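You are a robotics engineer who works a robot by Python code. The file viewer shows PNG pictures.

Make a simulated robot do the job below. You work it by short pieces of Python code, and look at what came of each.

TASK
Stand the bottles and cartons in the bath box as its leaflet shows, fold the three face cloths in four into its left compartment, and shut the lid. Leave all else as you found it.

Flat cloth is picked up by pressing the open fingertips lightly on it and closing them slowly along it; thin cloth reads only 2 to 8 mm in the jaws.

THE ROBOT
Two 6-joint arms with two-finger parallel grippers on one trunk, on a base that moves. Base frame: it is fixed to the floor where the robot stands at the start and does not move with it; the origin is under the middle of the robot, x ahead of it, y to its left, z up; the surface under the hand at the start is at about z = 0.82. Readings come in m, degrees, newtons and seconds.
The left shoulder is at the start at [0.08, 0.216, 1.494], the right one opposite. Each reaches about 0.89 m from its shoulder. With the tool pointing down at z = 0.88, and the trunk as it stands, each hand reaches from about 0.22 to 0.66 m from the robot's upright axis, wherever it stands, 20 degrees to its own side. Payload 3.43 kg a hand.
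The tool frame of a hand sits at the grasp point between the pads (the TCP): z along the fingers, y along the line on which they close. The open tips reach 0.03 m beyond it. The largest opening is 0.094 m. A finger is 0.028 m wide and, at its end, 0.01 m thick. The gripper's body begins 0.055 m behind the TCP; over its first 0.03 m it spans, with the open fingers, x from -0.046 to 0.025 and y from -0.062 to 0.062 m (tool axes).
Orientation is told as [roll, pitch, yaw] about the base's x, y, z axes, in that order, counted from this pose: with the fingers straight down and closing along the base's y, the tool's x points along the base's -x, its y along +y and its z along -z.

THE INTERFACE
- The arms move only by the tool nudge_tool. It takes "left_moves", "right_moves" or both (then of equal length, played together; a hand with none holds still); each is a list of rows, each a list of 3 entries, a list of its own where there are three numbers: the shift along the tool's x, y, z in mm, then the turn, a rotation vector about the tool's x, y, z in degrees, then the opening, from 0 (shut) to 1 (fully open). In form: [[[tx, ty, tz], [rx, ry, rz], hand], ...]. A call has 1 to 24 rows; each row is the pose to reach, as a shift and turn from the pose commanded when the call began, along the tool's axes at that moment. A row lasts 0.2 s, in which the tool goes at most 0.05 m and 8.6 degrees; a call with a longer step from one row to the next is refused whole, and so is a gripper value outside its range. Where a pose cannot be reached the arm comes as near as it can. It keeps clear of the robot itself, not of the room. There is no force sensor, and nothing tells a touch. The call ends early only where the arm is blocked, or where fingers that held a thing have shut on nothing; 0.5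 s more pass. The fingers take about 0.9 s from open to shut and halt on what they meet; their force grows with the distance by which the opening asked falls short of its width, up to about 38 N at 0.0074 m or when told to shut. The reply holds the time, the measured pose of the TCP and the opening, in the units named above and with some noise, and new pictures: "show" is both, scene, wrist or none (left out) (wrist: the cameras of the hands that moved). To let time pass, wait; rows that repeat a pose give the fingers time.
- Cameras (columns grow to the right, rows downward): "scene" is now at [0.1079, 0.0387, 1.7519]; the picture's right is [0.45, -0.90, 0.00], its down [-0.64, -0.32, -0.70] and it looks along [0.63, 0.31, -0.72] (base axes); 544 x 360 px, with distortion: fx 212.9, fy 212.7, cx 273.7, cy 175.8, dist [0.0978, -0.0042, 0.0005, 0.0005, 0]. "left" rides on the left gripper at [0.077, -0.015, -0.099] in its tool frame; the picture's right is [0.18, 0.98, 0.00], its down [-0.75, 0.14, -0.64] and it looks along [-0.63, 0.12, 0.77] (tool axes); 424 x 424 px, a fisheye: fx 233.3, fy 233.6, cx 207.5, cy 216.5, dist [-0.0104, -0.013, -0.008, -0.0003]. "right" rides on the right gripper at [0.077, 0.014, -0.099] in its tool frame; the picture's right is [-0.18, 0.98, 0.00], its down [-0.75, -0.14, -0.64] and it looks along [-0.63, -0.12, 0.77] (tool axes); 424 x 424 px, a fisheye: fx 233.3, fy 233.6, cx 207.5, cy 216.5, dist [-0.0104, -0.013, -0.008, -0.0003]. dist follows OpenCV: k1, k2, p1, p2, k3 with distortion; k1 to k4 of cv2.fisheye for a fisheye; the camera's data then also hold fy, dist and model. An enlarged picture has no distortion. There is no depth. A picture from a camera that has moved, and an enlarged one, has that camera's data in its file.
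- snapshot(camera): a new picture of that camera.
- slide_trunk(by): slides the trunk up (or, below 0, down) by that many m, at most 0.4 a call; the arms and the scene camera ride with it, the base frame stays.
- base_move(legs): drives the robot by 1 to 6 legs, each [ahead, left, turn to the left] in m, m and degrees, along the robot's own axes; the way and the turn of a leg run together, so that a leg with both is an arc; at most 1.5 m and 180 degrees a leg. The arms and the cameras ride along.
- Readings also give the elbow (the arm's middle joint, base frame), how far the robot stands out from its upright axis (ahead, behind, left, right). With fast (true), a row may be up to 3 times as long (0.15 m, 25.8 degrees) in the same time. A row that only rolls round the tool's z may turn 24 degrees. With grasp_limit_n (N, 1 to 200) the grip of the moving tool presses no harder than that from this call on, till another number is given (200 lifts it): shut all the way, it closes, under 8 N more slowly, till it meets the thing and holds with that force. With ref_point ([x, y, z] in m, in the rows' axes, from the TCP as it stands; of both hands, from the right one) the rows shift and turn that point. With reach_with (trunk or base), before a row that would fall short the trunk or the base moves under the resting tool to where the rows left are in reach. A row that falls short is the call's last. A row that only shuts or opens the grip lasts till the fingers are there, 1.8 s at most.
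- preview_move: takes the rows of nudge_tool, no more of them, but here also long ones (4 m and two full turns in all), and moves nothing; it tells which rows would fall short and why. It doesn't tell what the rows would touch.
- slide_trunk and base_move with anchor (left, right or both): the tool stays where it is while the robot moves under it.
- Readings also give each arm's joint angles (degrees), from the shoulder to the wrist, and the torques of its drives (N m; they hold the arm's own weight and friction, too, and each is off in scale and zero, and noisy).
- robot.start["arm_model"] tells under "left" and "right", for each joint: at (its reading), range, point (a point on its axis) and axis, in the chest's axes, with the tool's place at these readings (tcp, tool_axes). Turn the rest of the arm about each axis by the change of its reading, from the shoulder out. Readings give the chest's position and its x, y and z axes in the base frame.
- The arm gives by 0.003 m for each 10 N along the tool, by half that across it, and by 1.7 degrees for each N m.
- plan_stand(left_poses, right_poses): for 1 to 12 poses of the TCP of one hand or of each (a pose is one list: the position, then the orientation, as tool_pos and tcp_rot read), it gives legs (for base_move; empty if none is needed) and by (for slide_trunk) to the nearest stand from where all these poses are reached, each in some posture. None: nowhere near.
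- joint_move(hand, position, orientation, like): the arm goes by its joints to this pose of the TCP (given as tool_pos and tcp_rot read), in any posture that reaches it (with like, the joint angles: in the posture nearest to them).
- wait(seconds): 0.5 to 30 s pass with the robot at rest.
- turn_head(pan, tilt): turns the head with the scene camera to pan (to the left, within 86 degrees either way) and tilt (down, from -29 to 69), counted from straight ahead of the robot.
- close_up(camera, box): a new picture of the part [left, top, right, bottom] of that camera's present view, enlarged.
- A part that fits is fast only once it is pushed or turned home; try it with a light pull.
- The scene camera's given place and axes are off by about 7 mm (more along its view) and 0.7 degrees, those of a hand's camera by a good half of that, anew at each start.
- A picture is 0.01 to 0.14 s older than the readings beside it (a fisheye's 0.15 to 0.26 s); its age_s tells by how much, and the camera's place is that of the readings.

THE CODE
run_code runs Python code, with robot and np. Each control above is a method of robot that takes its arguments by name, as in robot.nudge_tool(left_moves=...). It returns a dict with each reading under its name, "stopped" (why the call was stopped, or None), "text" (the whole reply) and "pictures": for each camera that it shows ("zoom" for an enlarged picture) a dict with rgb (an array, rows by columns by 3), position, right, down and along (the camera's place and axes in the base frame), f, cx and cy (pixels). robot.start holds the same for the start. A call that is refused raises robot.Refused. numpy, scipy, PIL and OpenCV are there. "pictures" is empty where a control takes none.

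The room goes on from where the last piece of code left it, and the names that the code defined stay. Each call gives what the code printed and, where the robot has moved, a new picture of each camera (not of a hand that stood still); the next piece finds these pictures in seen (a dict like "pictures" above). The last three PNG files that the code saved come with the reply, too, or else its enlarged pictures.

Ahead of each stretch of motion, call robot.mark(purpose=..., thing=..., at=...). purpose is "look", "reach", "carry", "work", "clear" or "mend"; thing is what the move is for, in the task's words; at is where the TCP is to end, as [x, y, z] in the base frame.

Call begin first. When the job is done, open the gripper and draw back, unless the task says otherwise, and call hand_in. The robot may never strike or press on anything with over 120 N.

Request:
begin()

```text
The code runs in /workdir/runs/start0.
t: 0.0
left_tool_pos: [0.4573, 0.3922, 0.9995]
left_tcp_rot: [-0.1, 0.0, 0.0]
left_gripper_width: 0.0941
left_joint angles: [25.1, 10.5, 0.0, 97.1, 0.1, -107.6, -25.1]
left_joint torques: [-0.59, 12.25, 0.42, 7.2, 0.01, -0.07, -0.02]
left_elbow: [0.173, 0.259, 1.144]
right_tool_pos: [0.5757, -0.0402, 1.0896]
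right_tcp_rot: [-0.1, -0.1, 0.1]
right_gripper_width: 0.0941
right_joint angles: [-19.5, 31.2, 0.0, 82.3, -0.1, -113.3, 19.4]
right_joint torques: [-0.34, 18.8, -0.26, 7.37, 0.16, 0.17, 0.05]
right_elbow: [0.287, -0.142, 1.203]
trunk travel left (down, up): [-0.825, 0.015]
robot x, y, heading: [0.0008, -0.0053, 0.1]
stands out: [0.62, 0.33, 0.45, 0.31]
chest position: [0.0004, 0.0001, 1.4935]
chest axes: [[1.0, 0.0, -0.0002], [0.0, 1.0, -0.0001], [0.0002, 0.0001, 1.0]]
head pan, tilt: [26.5, 45.7]
at 0 s; pictures: scene, right, left
```

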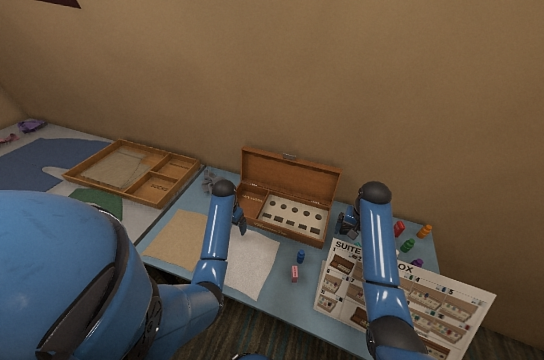

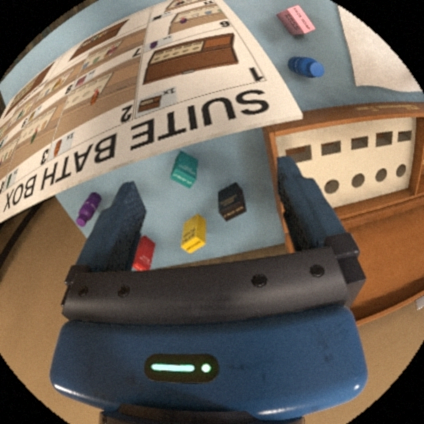

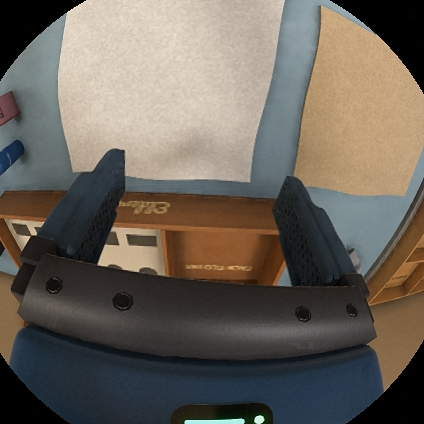

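```python
import numpy as np, cv2
from PIL import Image
print(robot.start.keys())
for k,v in robot.start.items():
    if k not in('pictures','text'): print(k,v)
for k,v in robot.start['pictures'].items():
    print(k,{a:b for a,b in v.items() if a!='rgb'})
r=robot.close_up(camera='scene',box=[300,220,510,360])
print(r['text']); print({a:b for a,b in r['pictures']['zoom'].items() if a!='rgb'}, r['pictures']['zoom']['rgb'].shape)
r=robot.close_up(camera='scene',box=[210,130,360,260])
r=robot.close_up(camera='scene',box=[120,160,320,320])
```

```text
dict_keys(['stopped', 'text', 't', 'left_tool_pos', 'left_tcp_rot', 'left_gripper_width', 'left_joint angles', 'left_joint torques', 'left_elbow', 'right_tool_pos', 'right_tcp_rot', 'right_gripper_width', 'right_joint angles', 'right_joint torques', 'right_elbow', 'trunk travel left (down, up)', 'robot x, y, heading', 'stands out', 'chest position', 'chest axes', 'head pan, tilt', 'pictures', 'arm_model'])
stopped None
t 0.0
left_tool_pos [0.4573, 0.3922, 0.9995]
left_tcp_rot [-0.1, 0.0, 0.0]
left_gripper_width 0.0941
left_joint angles [25.1, 10.5, 0.0, 97.1, 0.1, -107.6, -25.1]
left_joint torques [-0.59, 12.25, 0.42, 7.2, 0.01, -0.07, -0.02]
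left_elbow [0.173, 0.259, 1.144]
right_tool_pos [0.5757, -0.0402, 1.0896]
right_tcp_rot [-0.1, -0.1, 0.1]
right_gripper_width 0.0941
right_joint angles [-19.5, 31.2, 0.0, 82.3, -0.1, -113.3, 19.4]
right_joint torques [-0.34, 18.8, -0.26, 7.37, 0.16, 0.17, 0.05]
right_elbow [0.287, -0.142, 1.203]
trunk travel left (down, up) [-0.825, 0.015]
robot x, y, heading [0.0008, -0.0053, 0.1]
stands out [0.62, 0.33, 0.45, 0.31]
chest position [0.0004, 0.0001, 1.4935]
chest axes [[1.0, 0.0, -0.0002], [0.0, 1.0, -0.0001], [0.0002, 0.0001, 1.0]]
head pan, tilt [26.5, 45.7]
arm_model {'left': {'at': [25.11, 10.5, 0.0, 97.1, 0.06, -107.61, -25.07], 'range': [[-107.0, 107.0], [-66.0, 124.0], [0.0, 0.0], [2.0, 147.0], [-164.0, 164.0], [-115.0, 115.0], [-172.0, 172.0]], 'point': [[0.0796, 0.2155, 0.1021], [0.0796, 0.2155, 0.0002], [0.0976, 0.2239, -0.1067], [0.1725, 0.259, -0.3494], [0.2703, 0.3049, -0.3539], [0.4567, 0.3922, -0.2885], [0.4567, 0.3921, -0.3585]], 'axis': [[-0.0002, -0.0001, 1.0], [0.4243, -0.9055, 0.0], [0.0, 0.0, 0.0], [0.4243, -0.9055, 0.0], [-0.863, -0.4045, -0.3026], [0.4241, -0.9056, 0.001], [-0.0004, 0.0009, 1.0]], 'slides': [False, False, False, False, False, False, False], 'tcp': [0.4568, 0.392, -0.4935], 'tool_axes': [[-1.0, -0.0003, -0.0004], [-0.0003, 1.0, -0.0009], [0.0004, -0.0009, -1.0]]}, 'right': {'at': [-19.53, 31.15, 0.0, 82.26, -0.12, -113.33, 19.37], 'range': [[-107.0, 107.0], [-66.0, 124.0], [0.0, 0.0], [2.0, 147.0], [-164.0, 164.0], [-115.0, 115.0], [-172.0, 172.0]], 'point': [[0.0796, -0.2158, 0.1021], [0.0796, -0.2157, 0.0002], [0.1327, -0.1969, -0.0928], [0.2863, -0.1425, -0.2908], [0.388, -0.1064, -0.2843], [0.5748, -0.0401, -0.1985], [0.5749, -0.0402, -0.2685]], 'axis': [[0.0002, 0.0001, -1.0], [0.3343, -0.9425, 0.0], [0.0, 0.0, 0.0], [0.3343, -0.9425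, 0.0], [0.8648, 0.3068, 0.3975], [0.3335, -0.9427, 0.0019], [0.0022, -0.0013, -1.0]], 'slides': [False, False, False, False, False, False, False], 'tcp': [0.5752, -0.0404, -0.4035], 'tool_axes': [[-1.0, -0.0019, -0.0022], [-0.0019, 1.0, -0.0013], [0.0022, -0.0013, -1.0]]}}
scene {'position': array([0.1079, 0.0387, 1.7519]), 'right': array([ 0.4455, -0.8953,  0.    ]), 'down': array([-0.6406, -0.3188, -0.6986]), 'along': array([ 0.6254,  0.3112, -0.7156]), 'f': 212.9, 'cx': 273.7, 'cy': 175.8, 'fy': 212.7, 'dist': array([ 0.0978, -0.0042,  0.0005,  0.0005,  0.    ]), 'model': 'radial', 'age_s': 0.103}
right {'position': array([ 0.4981, -0.0256,  1.1883]), 'right': array([ 0.1817,  0.9834, -0.0013]), 'down': array([ 0.7524, -0.1382,  0.6441]), 'along': array([ 0.6332, -0.118 , -0.765 ]), 'f': 233.3, 'cx': 207.5, 'cy': 216.5, 'fy': 233.6, 'dist': array([-0.0104, -0.013 , -0.008 , -0.0003]), 'model': 'fisheye', 'age_s': 0.202}
left {'position': array([0.3796, 0.3774, 1.0983]), 'right': array([-0.1848,  0.9827, -0.0017]), 'down': array([0.7529, 0.1428, 0.6425]), 'along': array([ 0.6317,  0.1175, -0.7663]), 'f': 233.3, 'cx': 207.5, 'cy': 216.5, 'fy': 233.6, 'dist': array([-0.0104, -0.013 , -0.008 , -0.0003]), 'model': 'fisheye', 'age_s': 0.185}
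2.70 times; it has an f, cx and cy of its own
{'position': array([0.1079, 0.0387, 1.7519]), 'right': array([ 0.4455, -0.8953,  0.    ]), 'down': array([-0.6406, -0.3188, -0.6986]), 'along': array([ 0.6254,  0.3112, -0.7156]), 'f': 573.8, 'cx': -50.7, 'cy': -108.3, 'age_s': 0.103} (358, 544, 3)
at 0 s; pictures: 002_zoom.png, 003_zoom.png, 004_zoom.png
```

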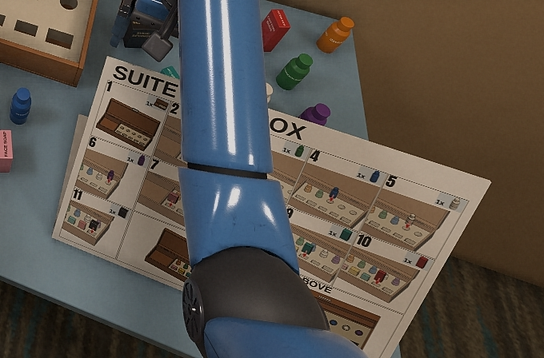

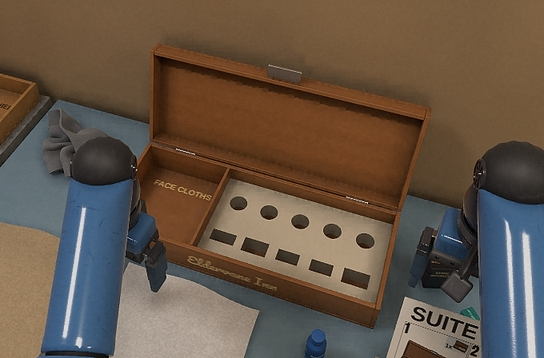

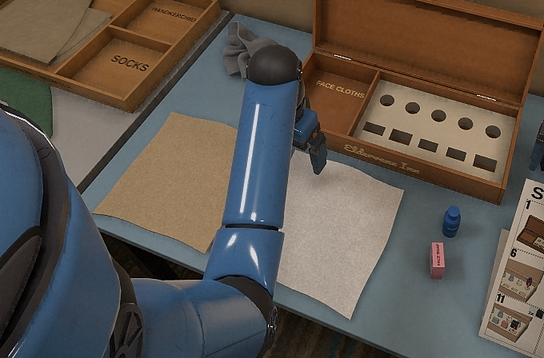

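```python
import os
def save(img,name,scale=1):
    im=Image.fromarray(np.asarray(img).astype(np.uint8))
    if scale!=1: im=im.resize((int(im.width*scale),int(im.height*scale)),Image.LANCZOS)
    im.save(name); return name
def zoom(cam,box):
    return robot.close_up(camera=cam,box=box)['pictures']['zoom']
z1=zoom('right',[0,0,320,220]); z2=zoom('right',[60,120,290,290]); z3=zoom('scene',[170,150,250,220])
save(np.rot90(z1['rgb'],2),'a.png',2);save(np.rot90(z2['rgb'],2),'b.png',2);save(z3['rgb'],'c.png',2)
print(z1['rgb'].shape,z2['rgb'].shape,z3['rgb'].shape, os.listdir('.'))
```

```text
(424, 424, 3) (424, 424, 3) (358, 544, 3) ['now.json', '.link', '.new', 'a.png', '.mark', 'c.png', '.shown', 'printed.txt', 'pics', 'b.png']
at 0 s; pictures: a.png, b.png, c.png
```

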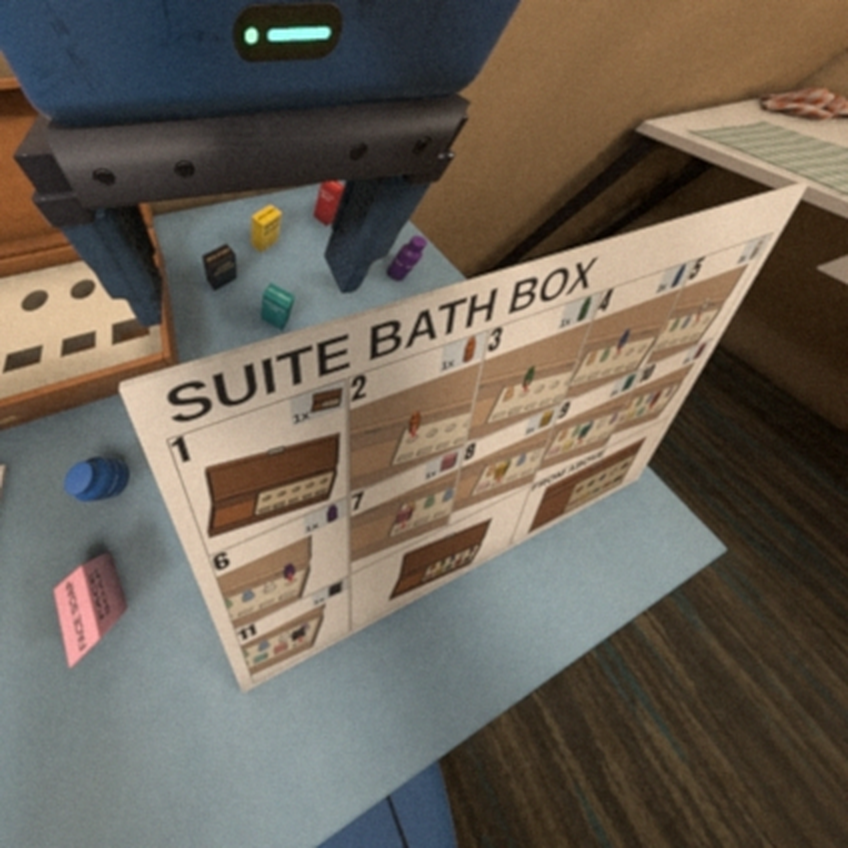

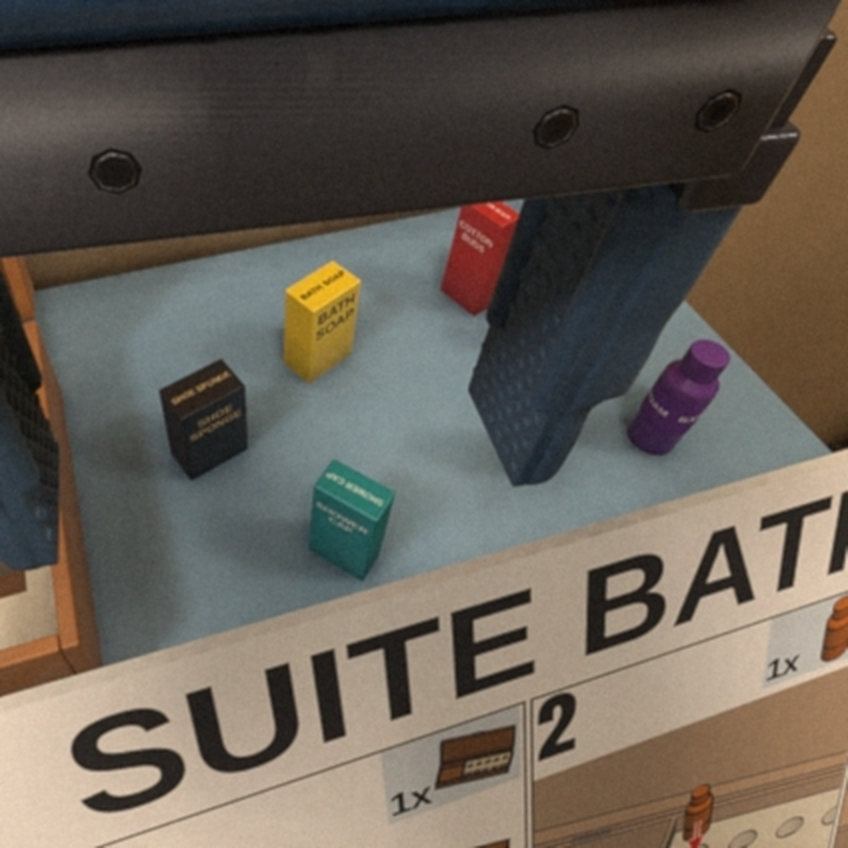

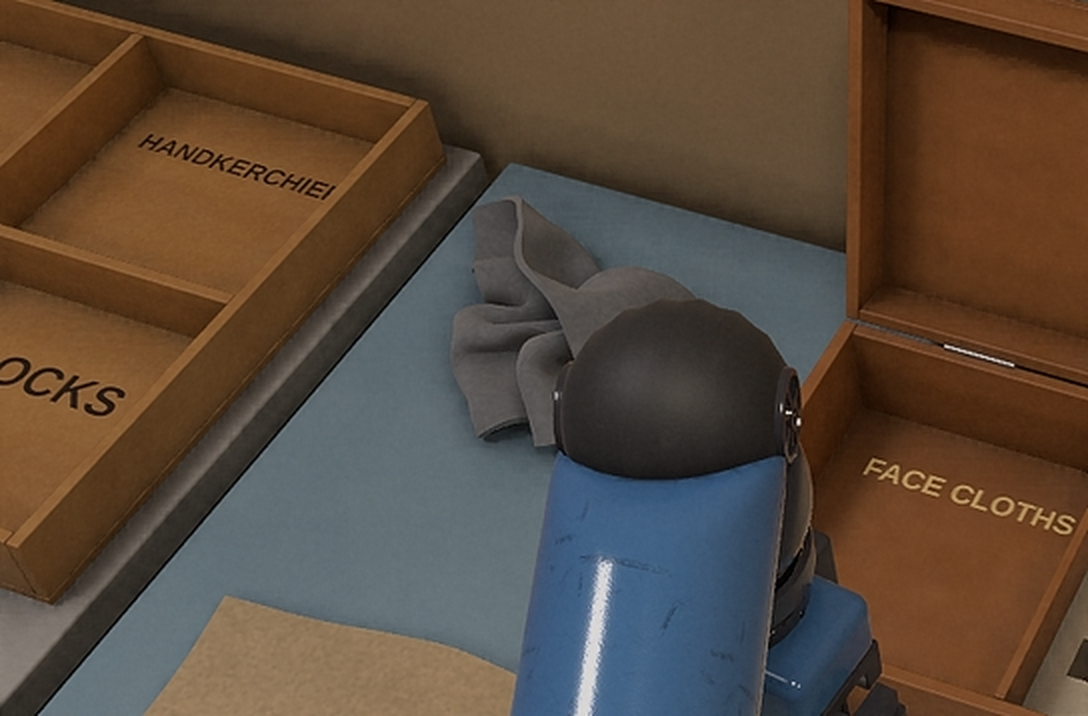

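```python
z1=zoom('right',[130,0,290,110]); z2=zoom('right',[40,20,170,150]); z3=zoom('right',[0,70,100,200])
save(np.rot90(z1['rgb'],2),'a.png',2.4);save(np.rot90(z2['rgb'],2),'b.png',2.4);save(np.rot90(z3['rgb'],2),'c.png',2.4)
```

```text
at 0 s; pictures: a.png, b.png, c.png
```

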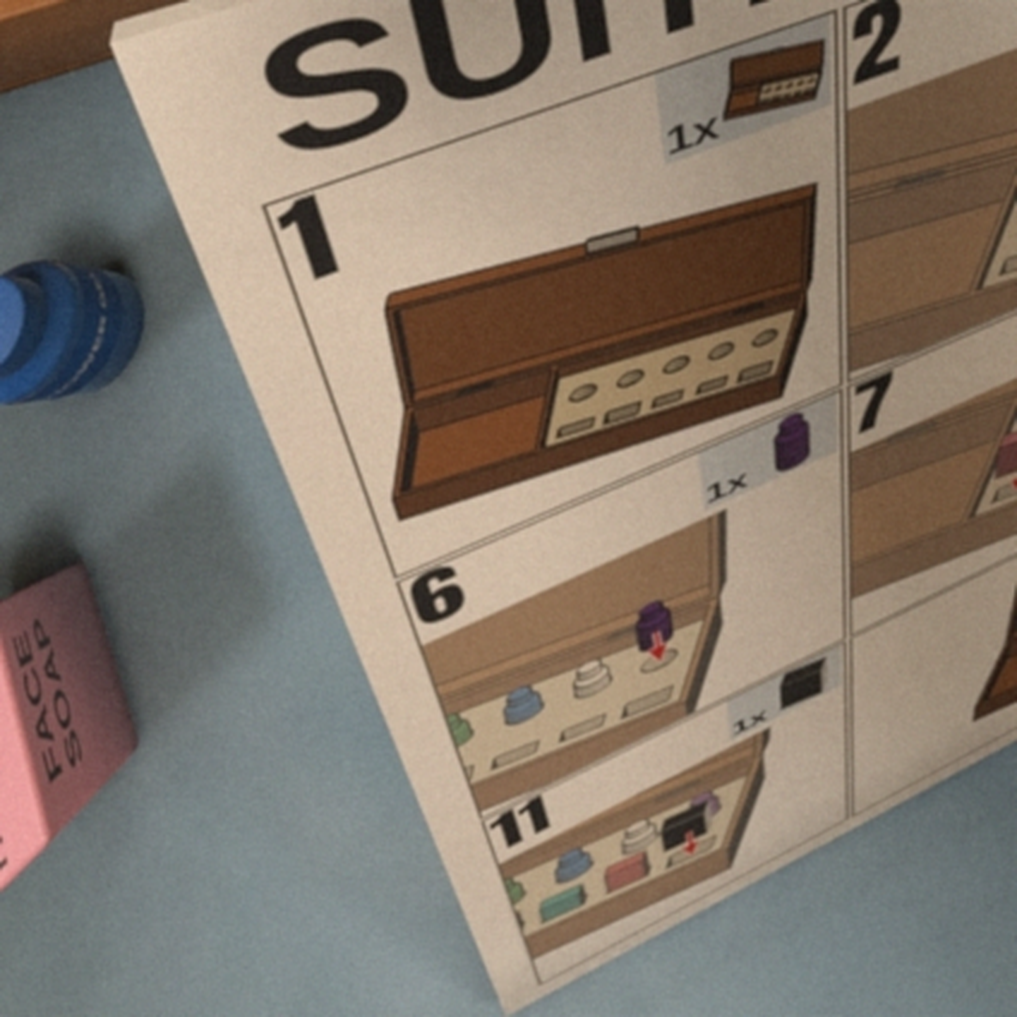

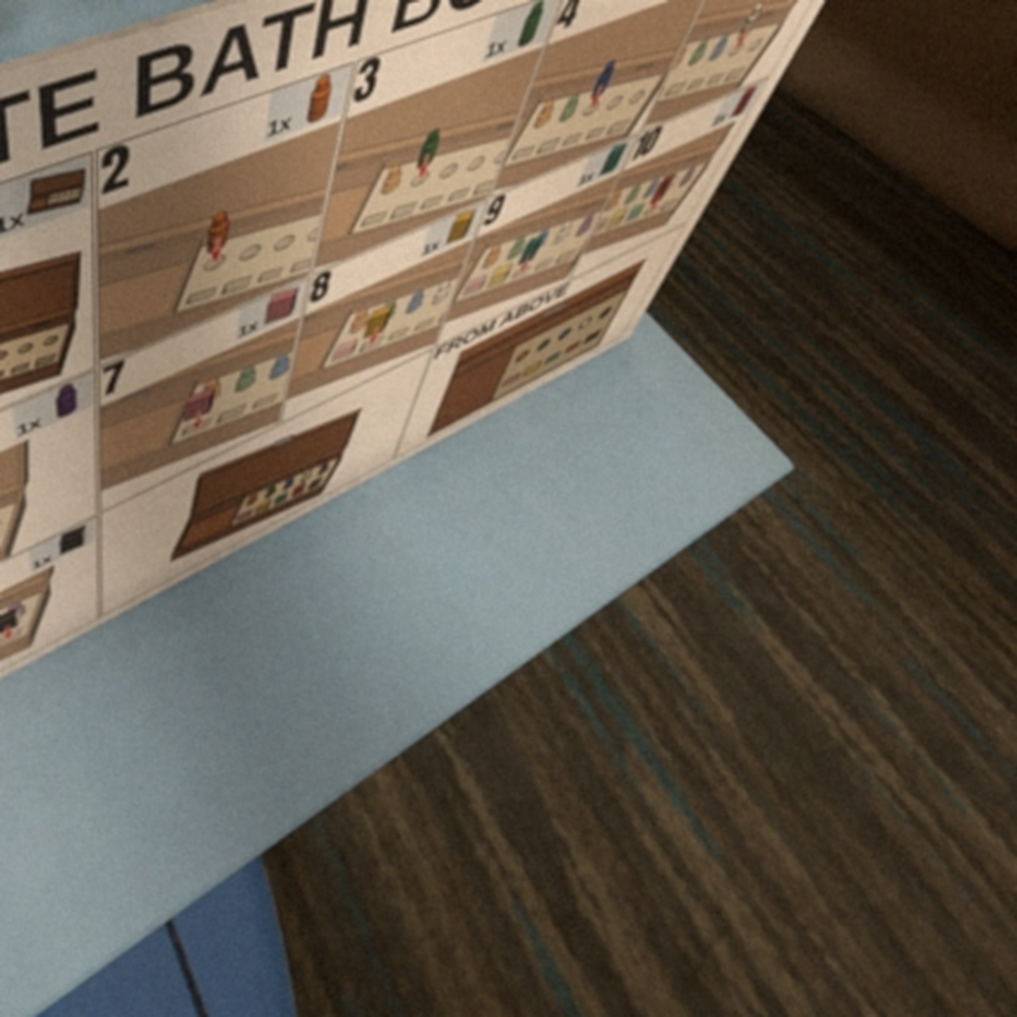

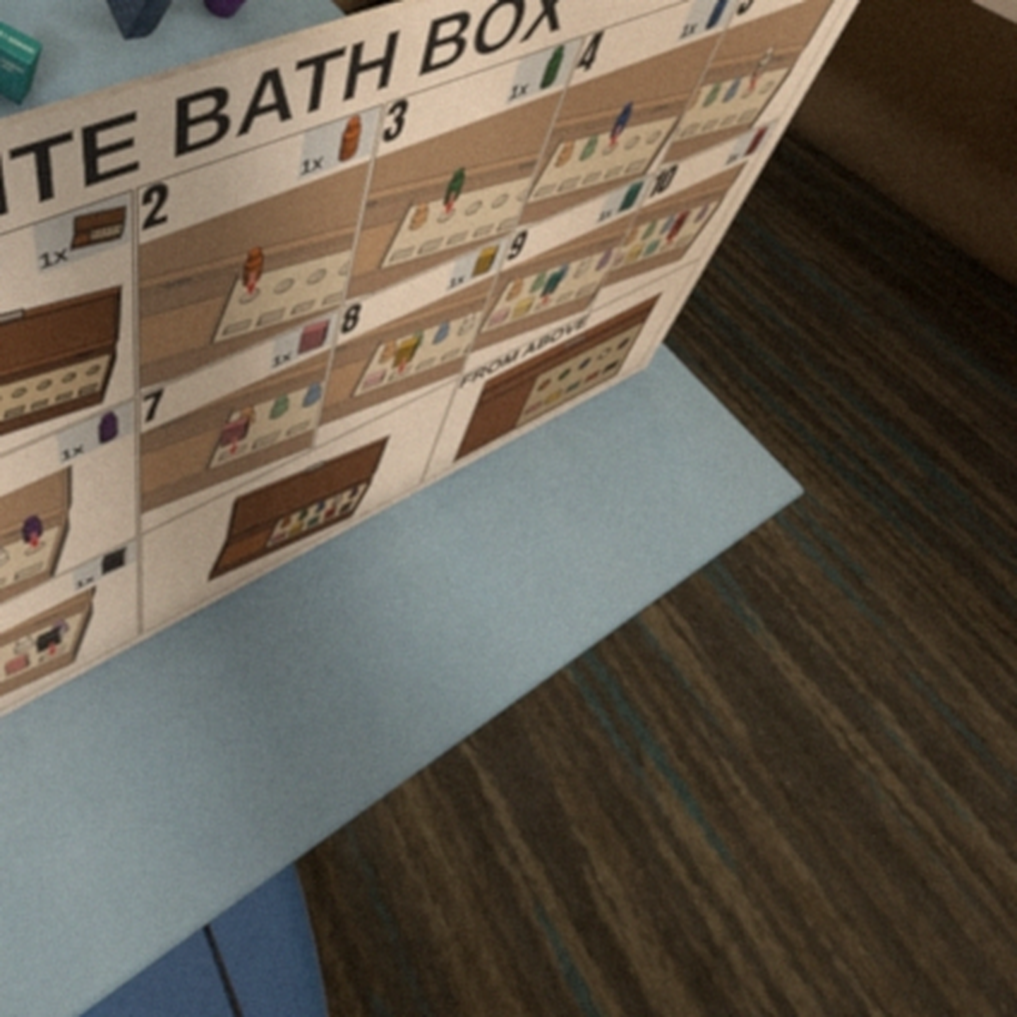

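```python
z1=zoom('scene',[400,270,495,335]); z2=zoom('scene',[305,245,400,335]); z3=zoom('scene',[400,305,495,360])
save(z1['rgb'],'a.png',2);save(z2['rgb'],'b.png',2);save(z3['rgb'],'c.png',2)
```

```text
at 0 s; pictures: a.png, b.png, c.png
```

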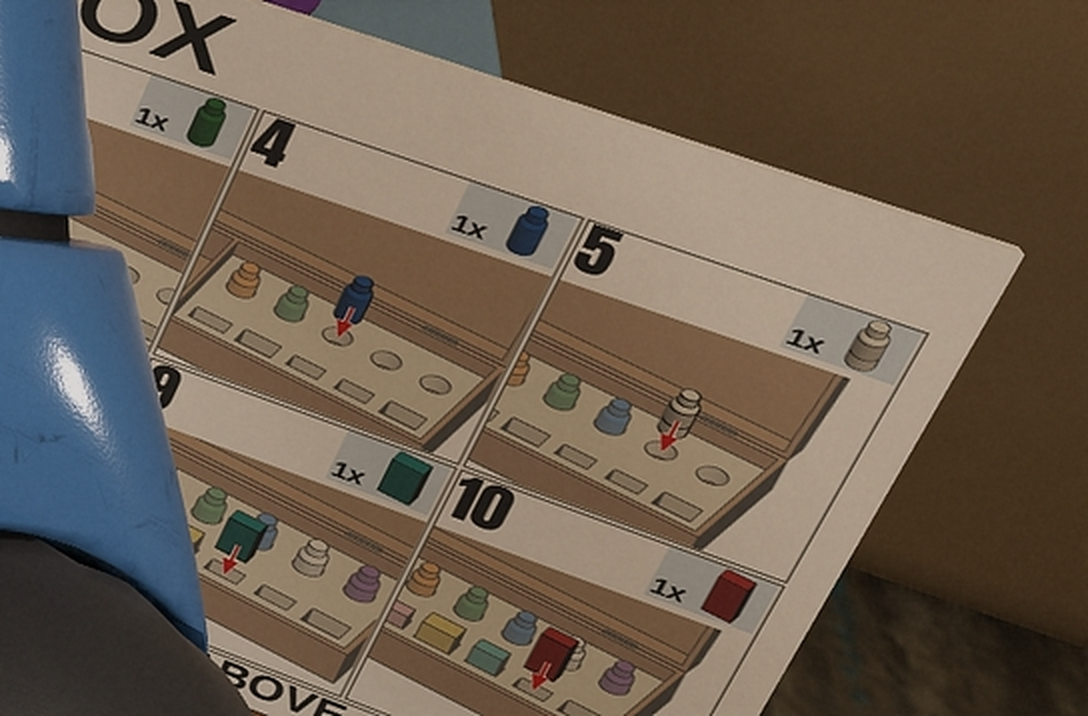

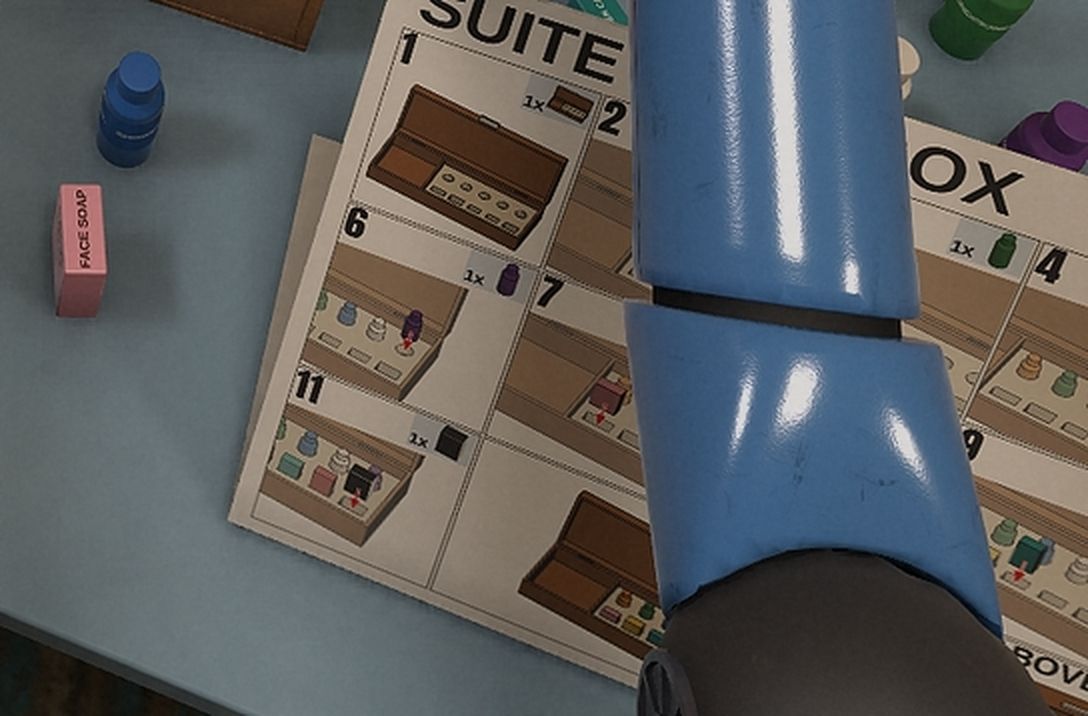

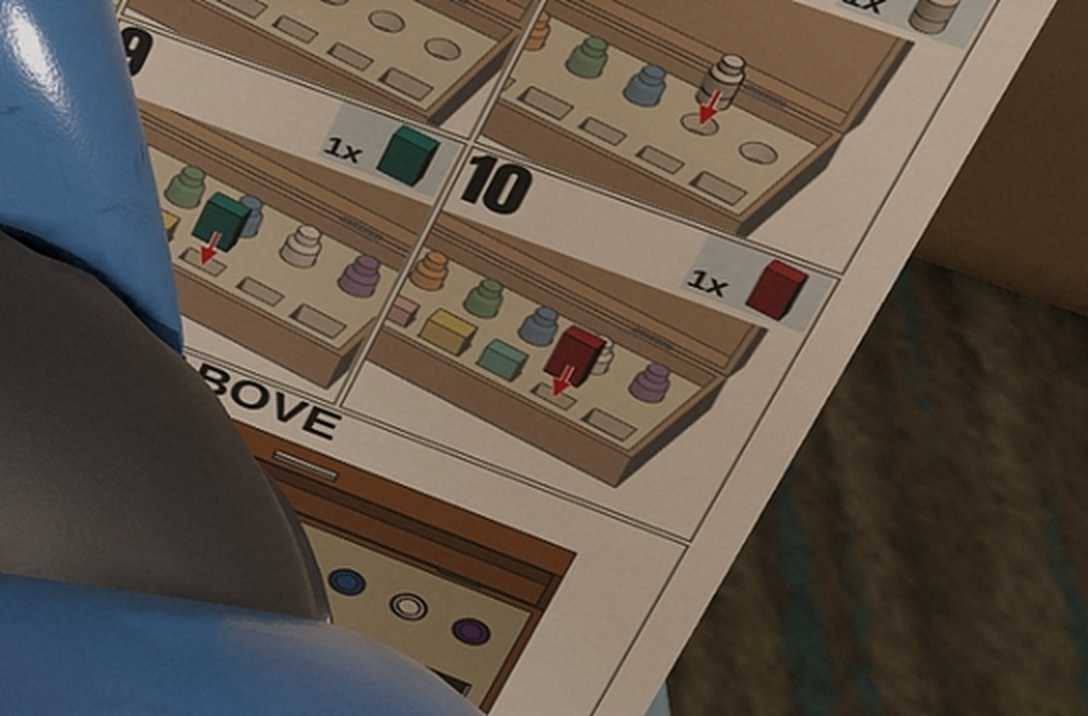

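```python
lib = r'''
import numpy as np, cv2
from PIL import Image, ImageDraw
from scipy.spatial.transform import Rotation as Rot
def camR(p): return np.array([p['right'],p['down'],p['along']],float)
def orth(R):
    u,s,vt=np.linalg.svd(R); return u@vt
def proj(p,P):
    P=np.asarray(P,float); sh=P.shape[:-1]; P=P.reshape(-1,3)
    q=(P-np.asarray(p['position']))@orth(camR(p)).T
    f=p['f']; fy=p.get('fy',f); m=p.get('model')
    if m=='fisheye':
        r=np.hypot(q[:,0],q[:,1])+1e-12; th=np.arctan2(r,q[:,2]); k=p['dist']
        td=th*(1+k[0]*th**2+k[1]*th**4+k[2]*th**6+k[3]*th**8)
        x=q[:,0]/r*td; y=q[:,1]/r*td
        bad=th>1.45; x[bad]=99; y[bad]=99
    else:
        z=np.maximum(q[:,2],1e-4); x=q[:,0]/z; y=q[:,1]/z
        if m=='radial':
            k1,k2,p1,p2,k3=p['dist']; r2=np.minimum(x*x+y*y,6); d=1+k1*r2+k2*r2**2+k3*r2**3
            x,y=x*d+2*p1*x*y+p2*(r2+2*x*x), y*d+p1*(r2+2*y*y)+2*p2*x*y
    return np.stack([x*f+p['cx'],y*fy+p['cy']],-1).reshape(sh+(2,))
def ray(p,uv):
    f=p['f']; fy=p.get('fy',f); m=p.get('model')
    x=(uv[0]-p['cx'])/f; y=(uv[1]-p['cy'])/fy
    if m=='fisheye':
        td=np.hypot(x,y)+1e-12; th=td; k=p['dist']
        for i in range(30): th=td/(1+k[0]*th**2+k[1]*th**4+k[2]*th**6+k[3]*th**8)
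        d=np.array([x/td*np.sin(th),y/td*np.sin(th),np.cos(th)])
    else:
        if m=='radial':
            x0,y0=x,y;k1,k2,p1,p2,k3=p['dist']
            for i in range(40):
                r2=x*x+y*y; dd=1+k1*r2+k2*r2**2+k3*r2**3
                x,y=(x0-2*p1*x*y-p2*(r2+2*x*x))/dd,(y0-p1*(r2+2*y*y)-2*p2*x*y)/dd
        d=np.array([x,y,1.]); d/=np.linalg.norm(d)
    return orth(camR(p)).T@d
def onz(p,uv,z):
    d=ray(p,uv); o=np.asarray(p['position'],float); return o+d*(z-o[2])/d[2]
def tri(obs):
    A=np.zeros((3,3)); b=np.zeros(3); L=[]
    for p,uv in obs:
        d=ray(p,uv); o=np.asarray(p['position'],float); M=np.eye(3)-np.outer(d,d); A+=M; b+=M@o; L.append((M,o))
    X=np.linalg.solve(A,b); return X,[round(float(np.linalg.norm(M@(X-o)))*1000,1) for M,o in L]
def ortho(p,z,xr,yr,res=0.001,grid=0.05,lab=True):
    xs=np.arange(xr[1],xr[0],-res); ys=np.arange(yr[1],yr[0],-res)
    X,Y=np.meshgrid(xs,ys,indexing='ij'); uv=proj(p,np.stack([X,Y,np.full_like(X,z)],-1)).astype(np.float32)
    im=cv2.remap(np.ascontiguousarray(p['rgb']),uv[...,0],uv[...,1],cv2.INTER_CUBIC)
    if grid:
        ov=im.copy()
        for x in np.arange(np.ceil(xr[0]/grid),xr[1]/grid)*grid:
            r=int(round((xr[1]-x)/res)); cv2.line(ov,(0,r),(im.shape[1],r),(255,255,0),1)
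        for y in np.arange(np.ceil(yr[0]/grid),yr[1]/grid)*grid:
            c=int(round((yr[1]-y)/res)); cv2.line(ov,(c,0),(c,im.shape[0]),(255,255,0),1)
        im=cv2.addWeighted(ov,.3,im,.7,0)
        for x in np.arange(np.ceil(xr[0]/grid),xr[1]/grid)*grid:
            r=int(round((xr[1]-x)/res)); cv2.putText(im,'%.2f'%x,(2,r-2),0,.4,(255,255,0),1)
        for y in np.arange(np.ceil(yr[0]/grid),yr[1]/grid)*grid:
            c=int(round((yr[1]-y)/res)); cv2.putText(im,'%.2f'%y,(c+2,12),0,.4,(255,255,0),1)
    return im
def bright(im,g=0.7):
    return (255*(np.asarray(im)/255.)**g).astype(np.uint8)
'''
open('lib.py','w').write(lib); exec(lib)
np.set_printoptions(precision=4,suppress=True,linewidth=150)
S0=robot.start['pictures']
zz=zoom('scene',[120,130,450,350])
save(bright(ortho(S0['scene'],0.82,(0.2,1.0),(-0.5,0.9),0.001,0.1)),'a.png')
save(bright(ortho(S0['right'],0.82,(0.2,1.0),(-0.5,0.4),0.001,0.1)),'b.png')
save(bright(ortho(S0['left'],0.82,(0.2,1.0),(0,0.9),0.001,0.1)),'c.png')
```

```text
at 0 s; pictures: a.png, b.png, c.png
```

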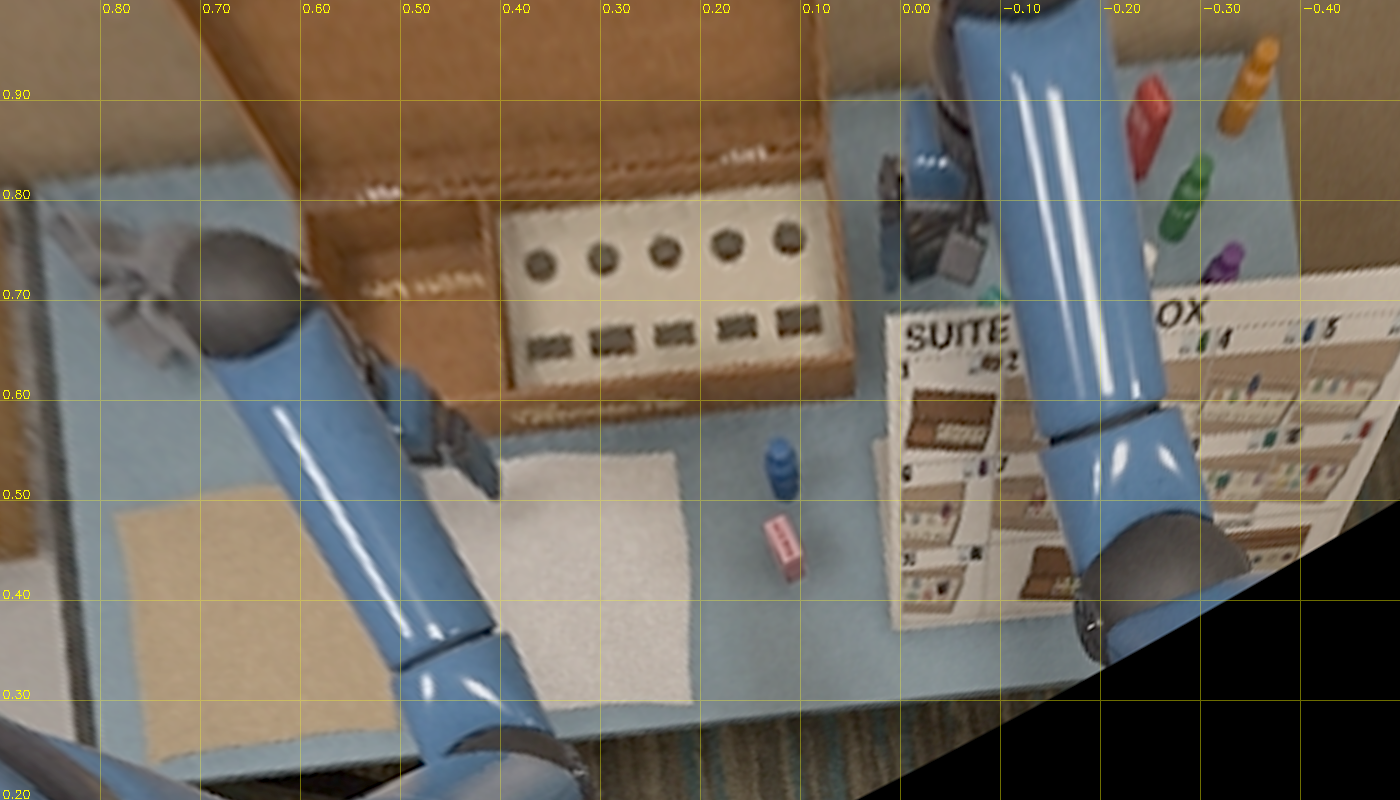

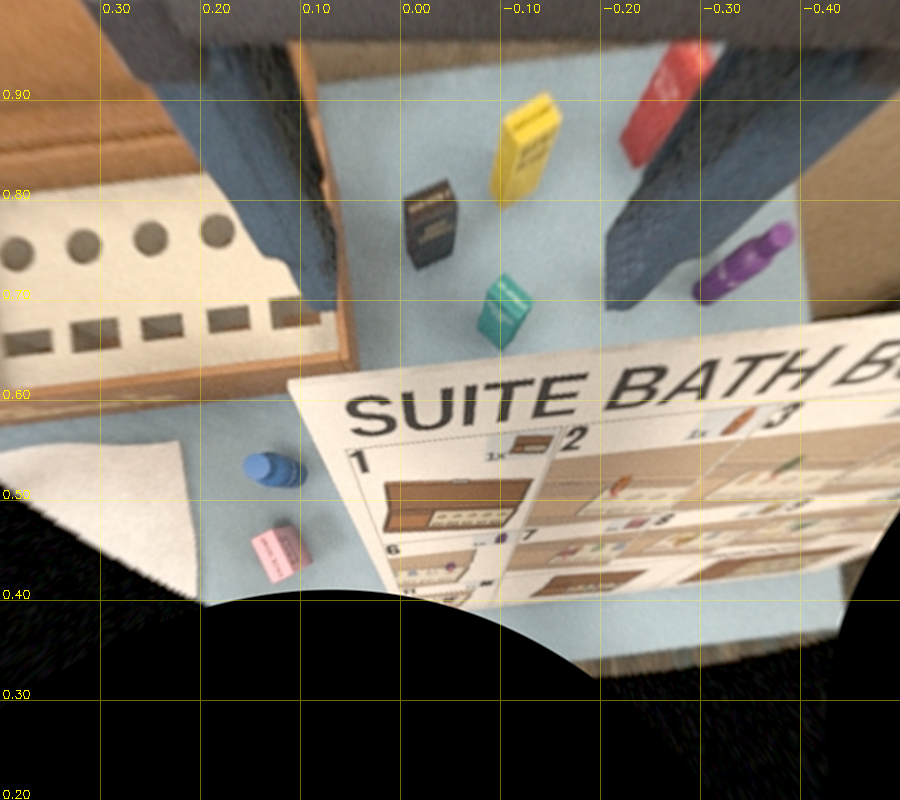

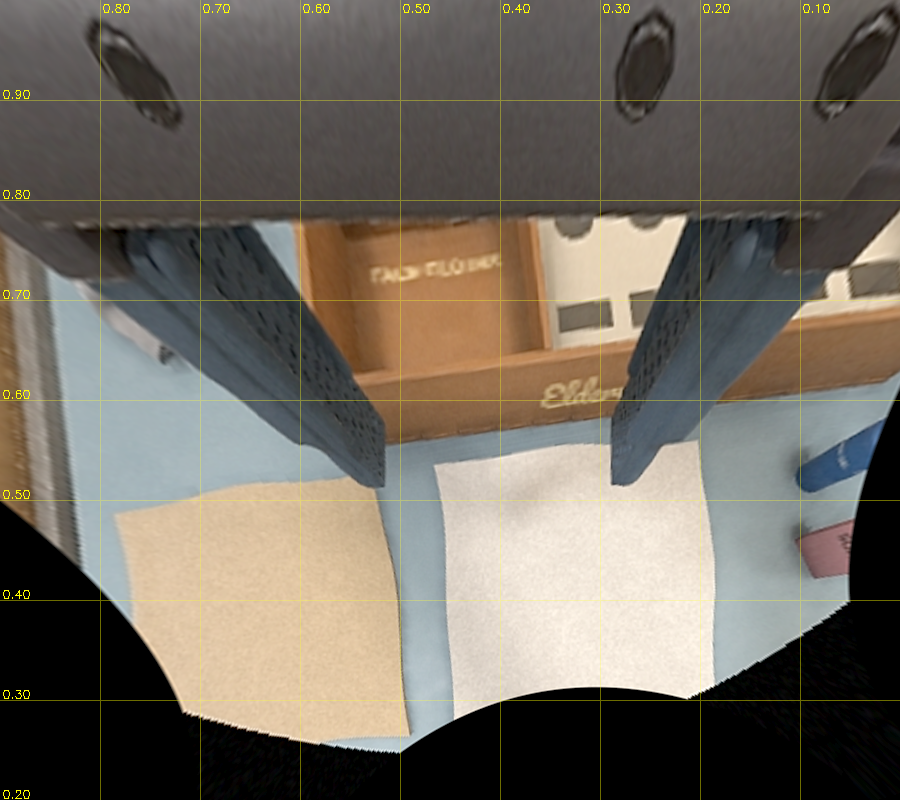

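```python
import time
def P(x,y,z=0.82): return np.array([x,y,z])
def t3(**k):
    return tri([(S0[c],proj(S0[c],P(*v))) for c,v in k.items()])
print('white corner',t3(scene=(0.548,0.226),right=(0.559,0.222),left=(0.559,0.202)))
print('beige corner',t3(scene=(0.485,0.785),left=(0.486,0.786)))
print('leaflet top left',t3(scene=(0.685,0.015),right=(0.62,0.112)))
print('hole5',t3(scene=(0.762,0.111),right=(0.769,0.183)))
print('hole2',t3(scene=(0.741,0.297),right=(0.746,0.383)))
print('blue top',t3(scene=(0.551,0.120),right=(0.533,0.142)))
print('purple top',t3(scene=(0.745,-0.333),right=(0.765,-0.380)))
print('box front right bottom',t3(scene=(0.605,0.046),right=(0.622,0.04)))
zA=zoom('scene',[225,135,345,255]); zB=zoom('right',[250,80,424,330]); zC=zoom('left',[0,150,310,300])
print([z['rgb'].shape for z in (zA,zB,zC)])
save(bright(zA['rgb']),'a.png',2.5);save(zB['rgb'],'b.png',2.5);save(zC['rgb'],'c.png',2.5)
```

```text
white corner (array([0.5495, 0.2164, 0.8333]), [10.2, 8.0, 5.1])
beige corner (array([0.4852, 0.7845, 0.8208]), [0.5, 0.5])
leaflet top left (array([0.5398, 0.022 , 1.0575]), [1.9, 1.9])
hole5 (array([0.6599, 0.0996, 0.9669]), [0.8, 0.8])
hole2 (array([0.6751, 0.2694, 0.9211]), [2.3, 2.3])
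blue top (array([0.5269, 0.1164, 0.8734]), [1.5, 1.5])
purple top (array([ 0.7016, -0.3039,  0.8958]), [6.9, 6.9])
box front right bottom (array([0.6407, 0.0487, 0.7577]), [3.1, 3.1])
[(358, 544, 3), (424, 424, 3), (424, 424, 3)]
at 0 s; pictures: a.png, b.png, c.png
```

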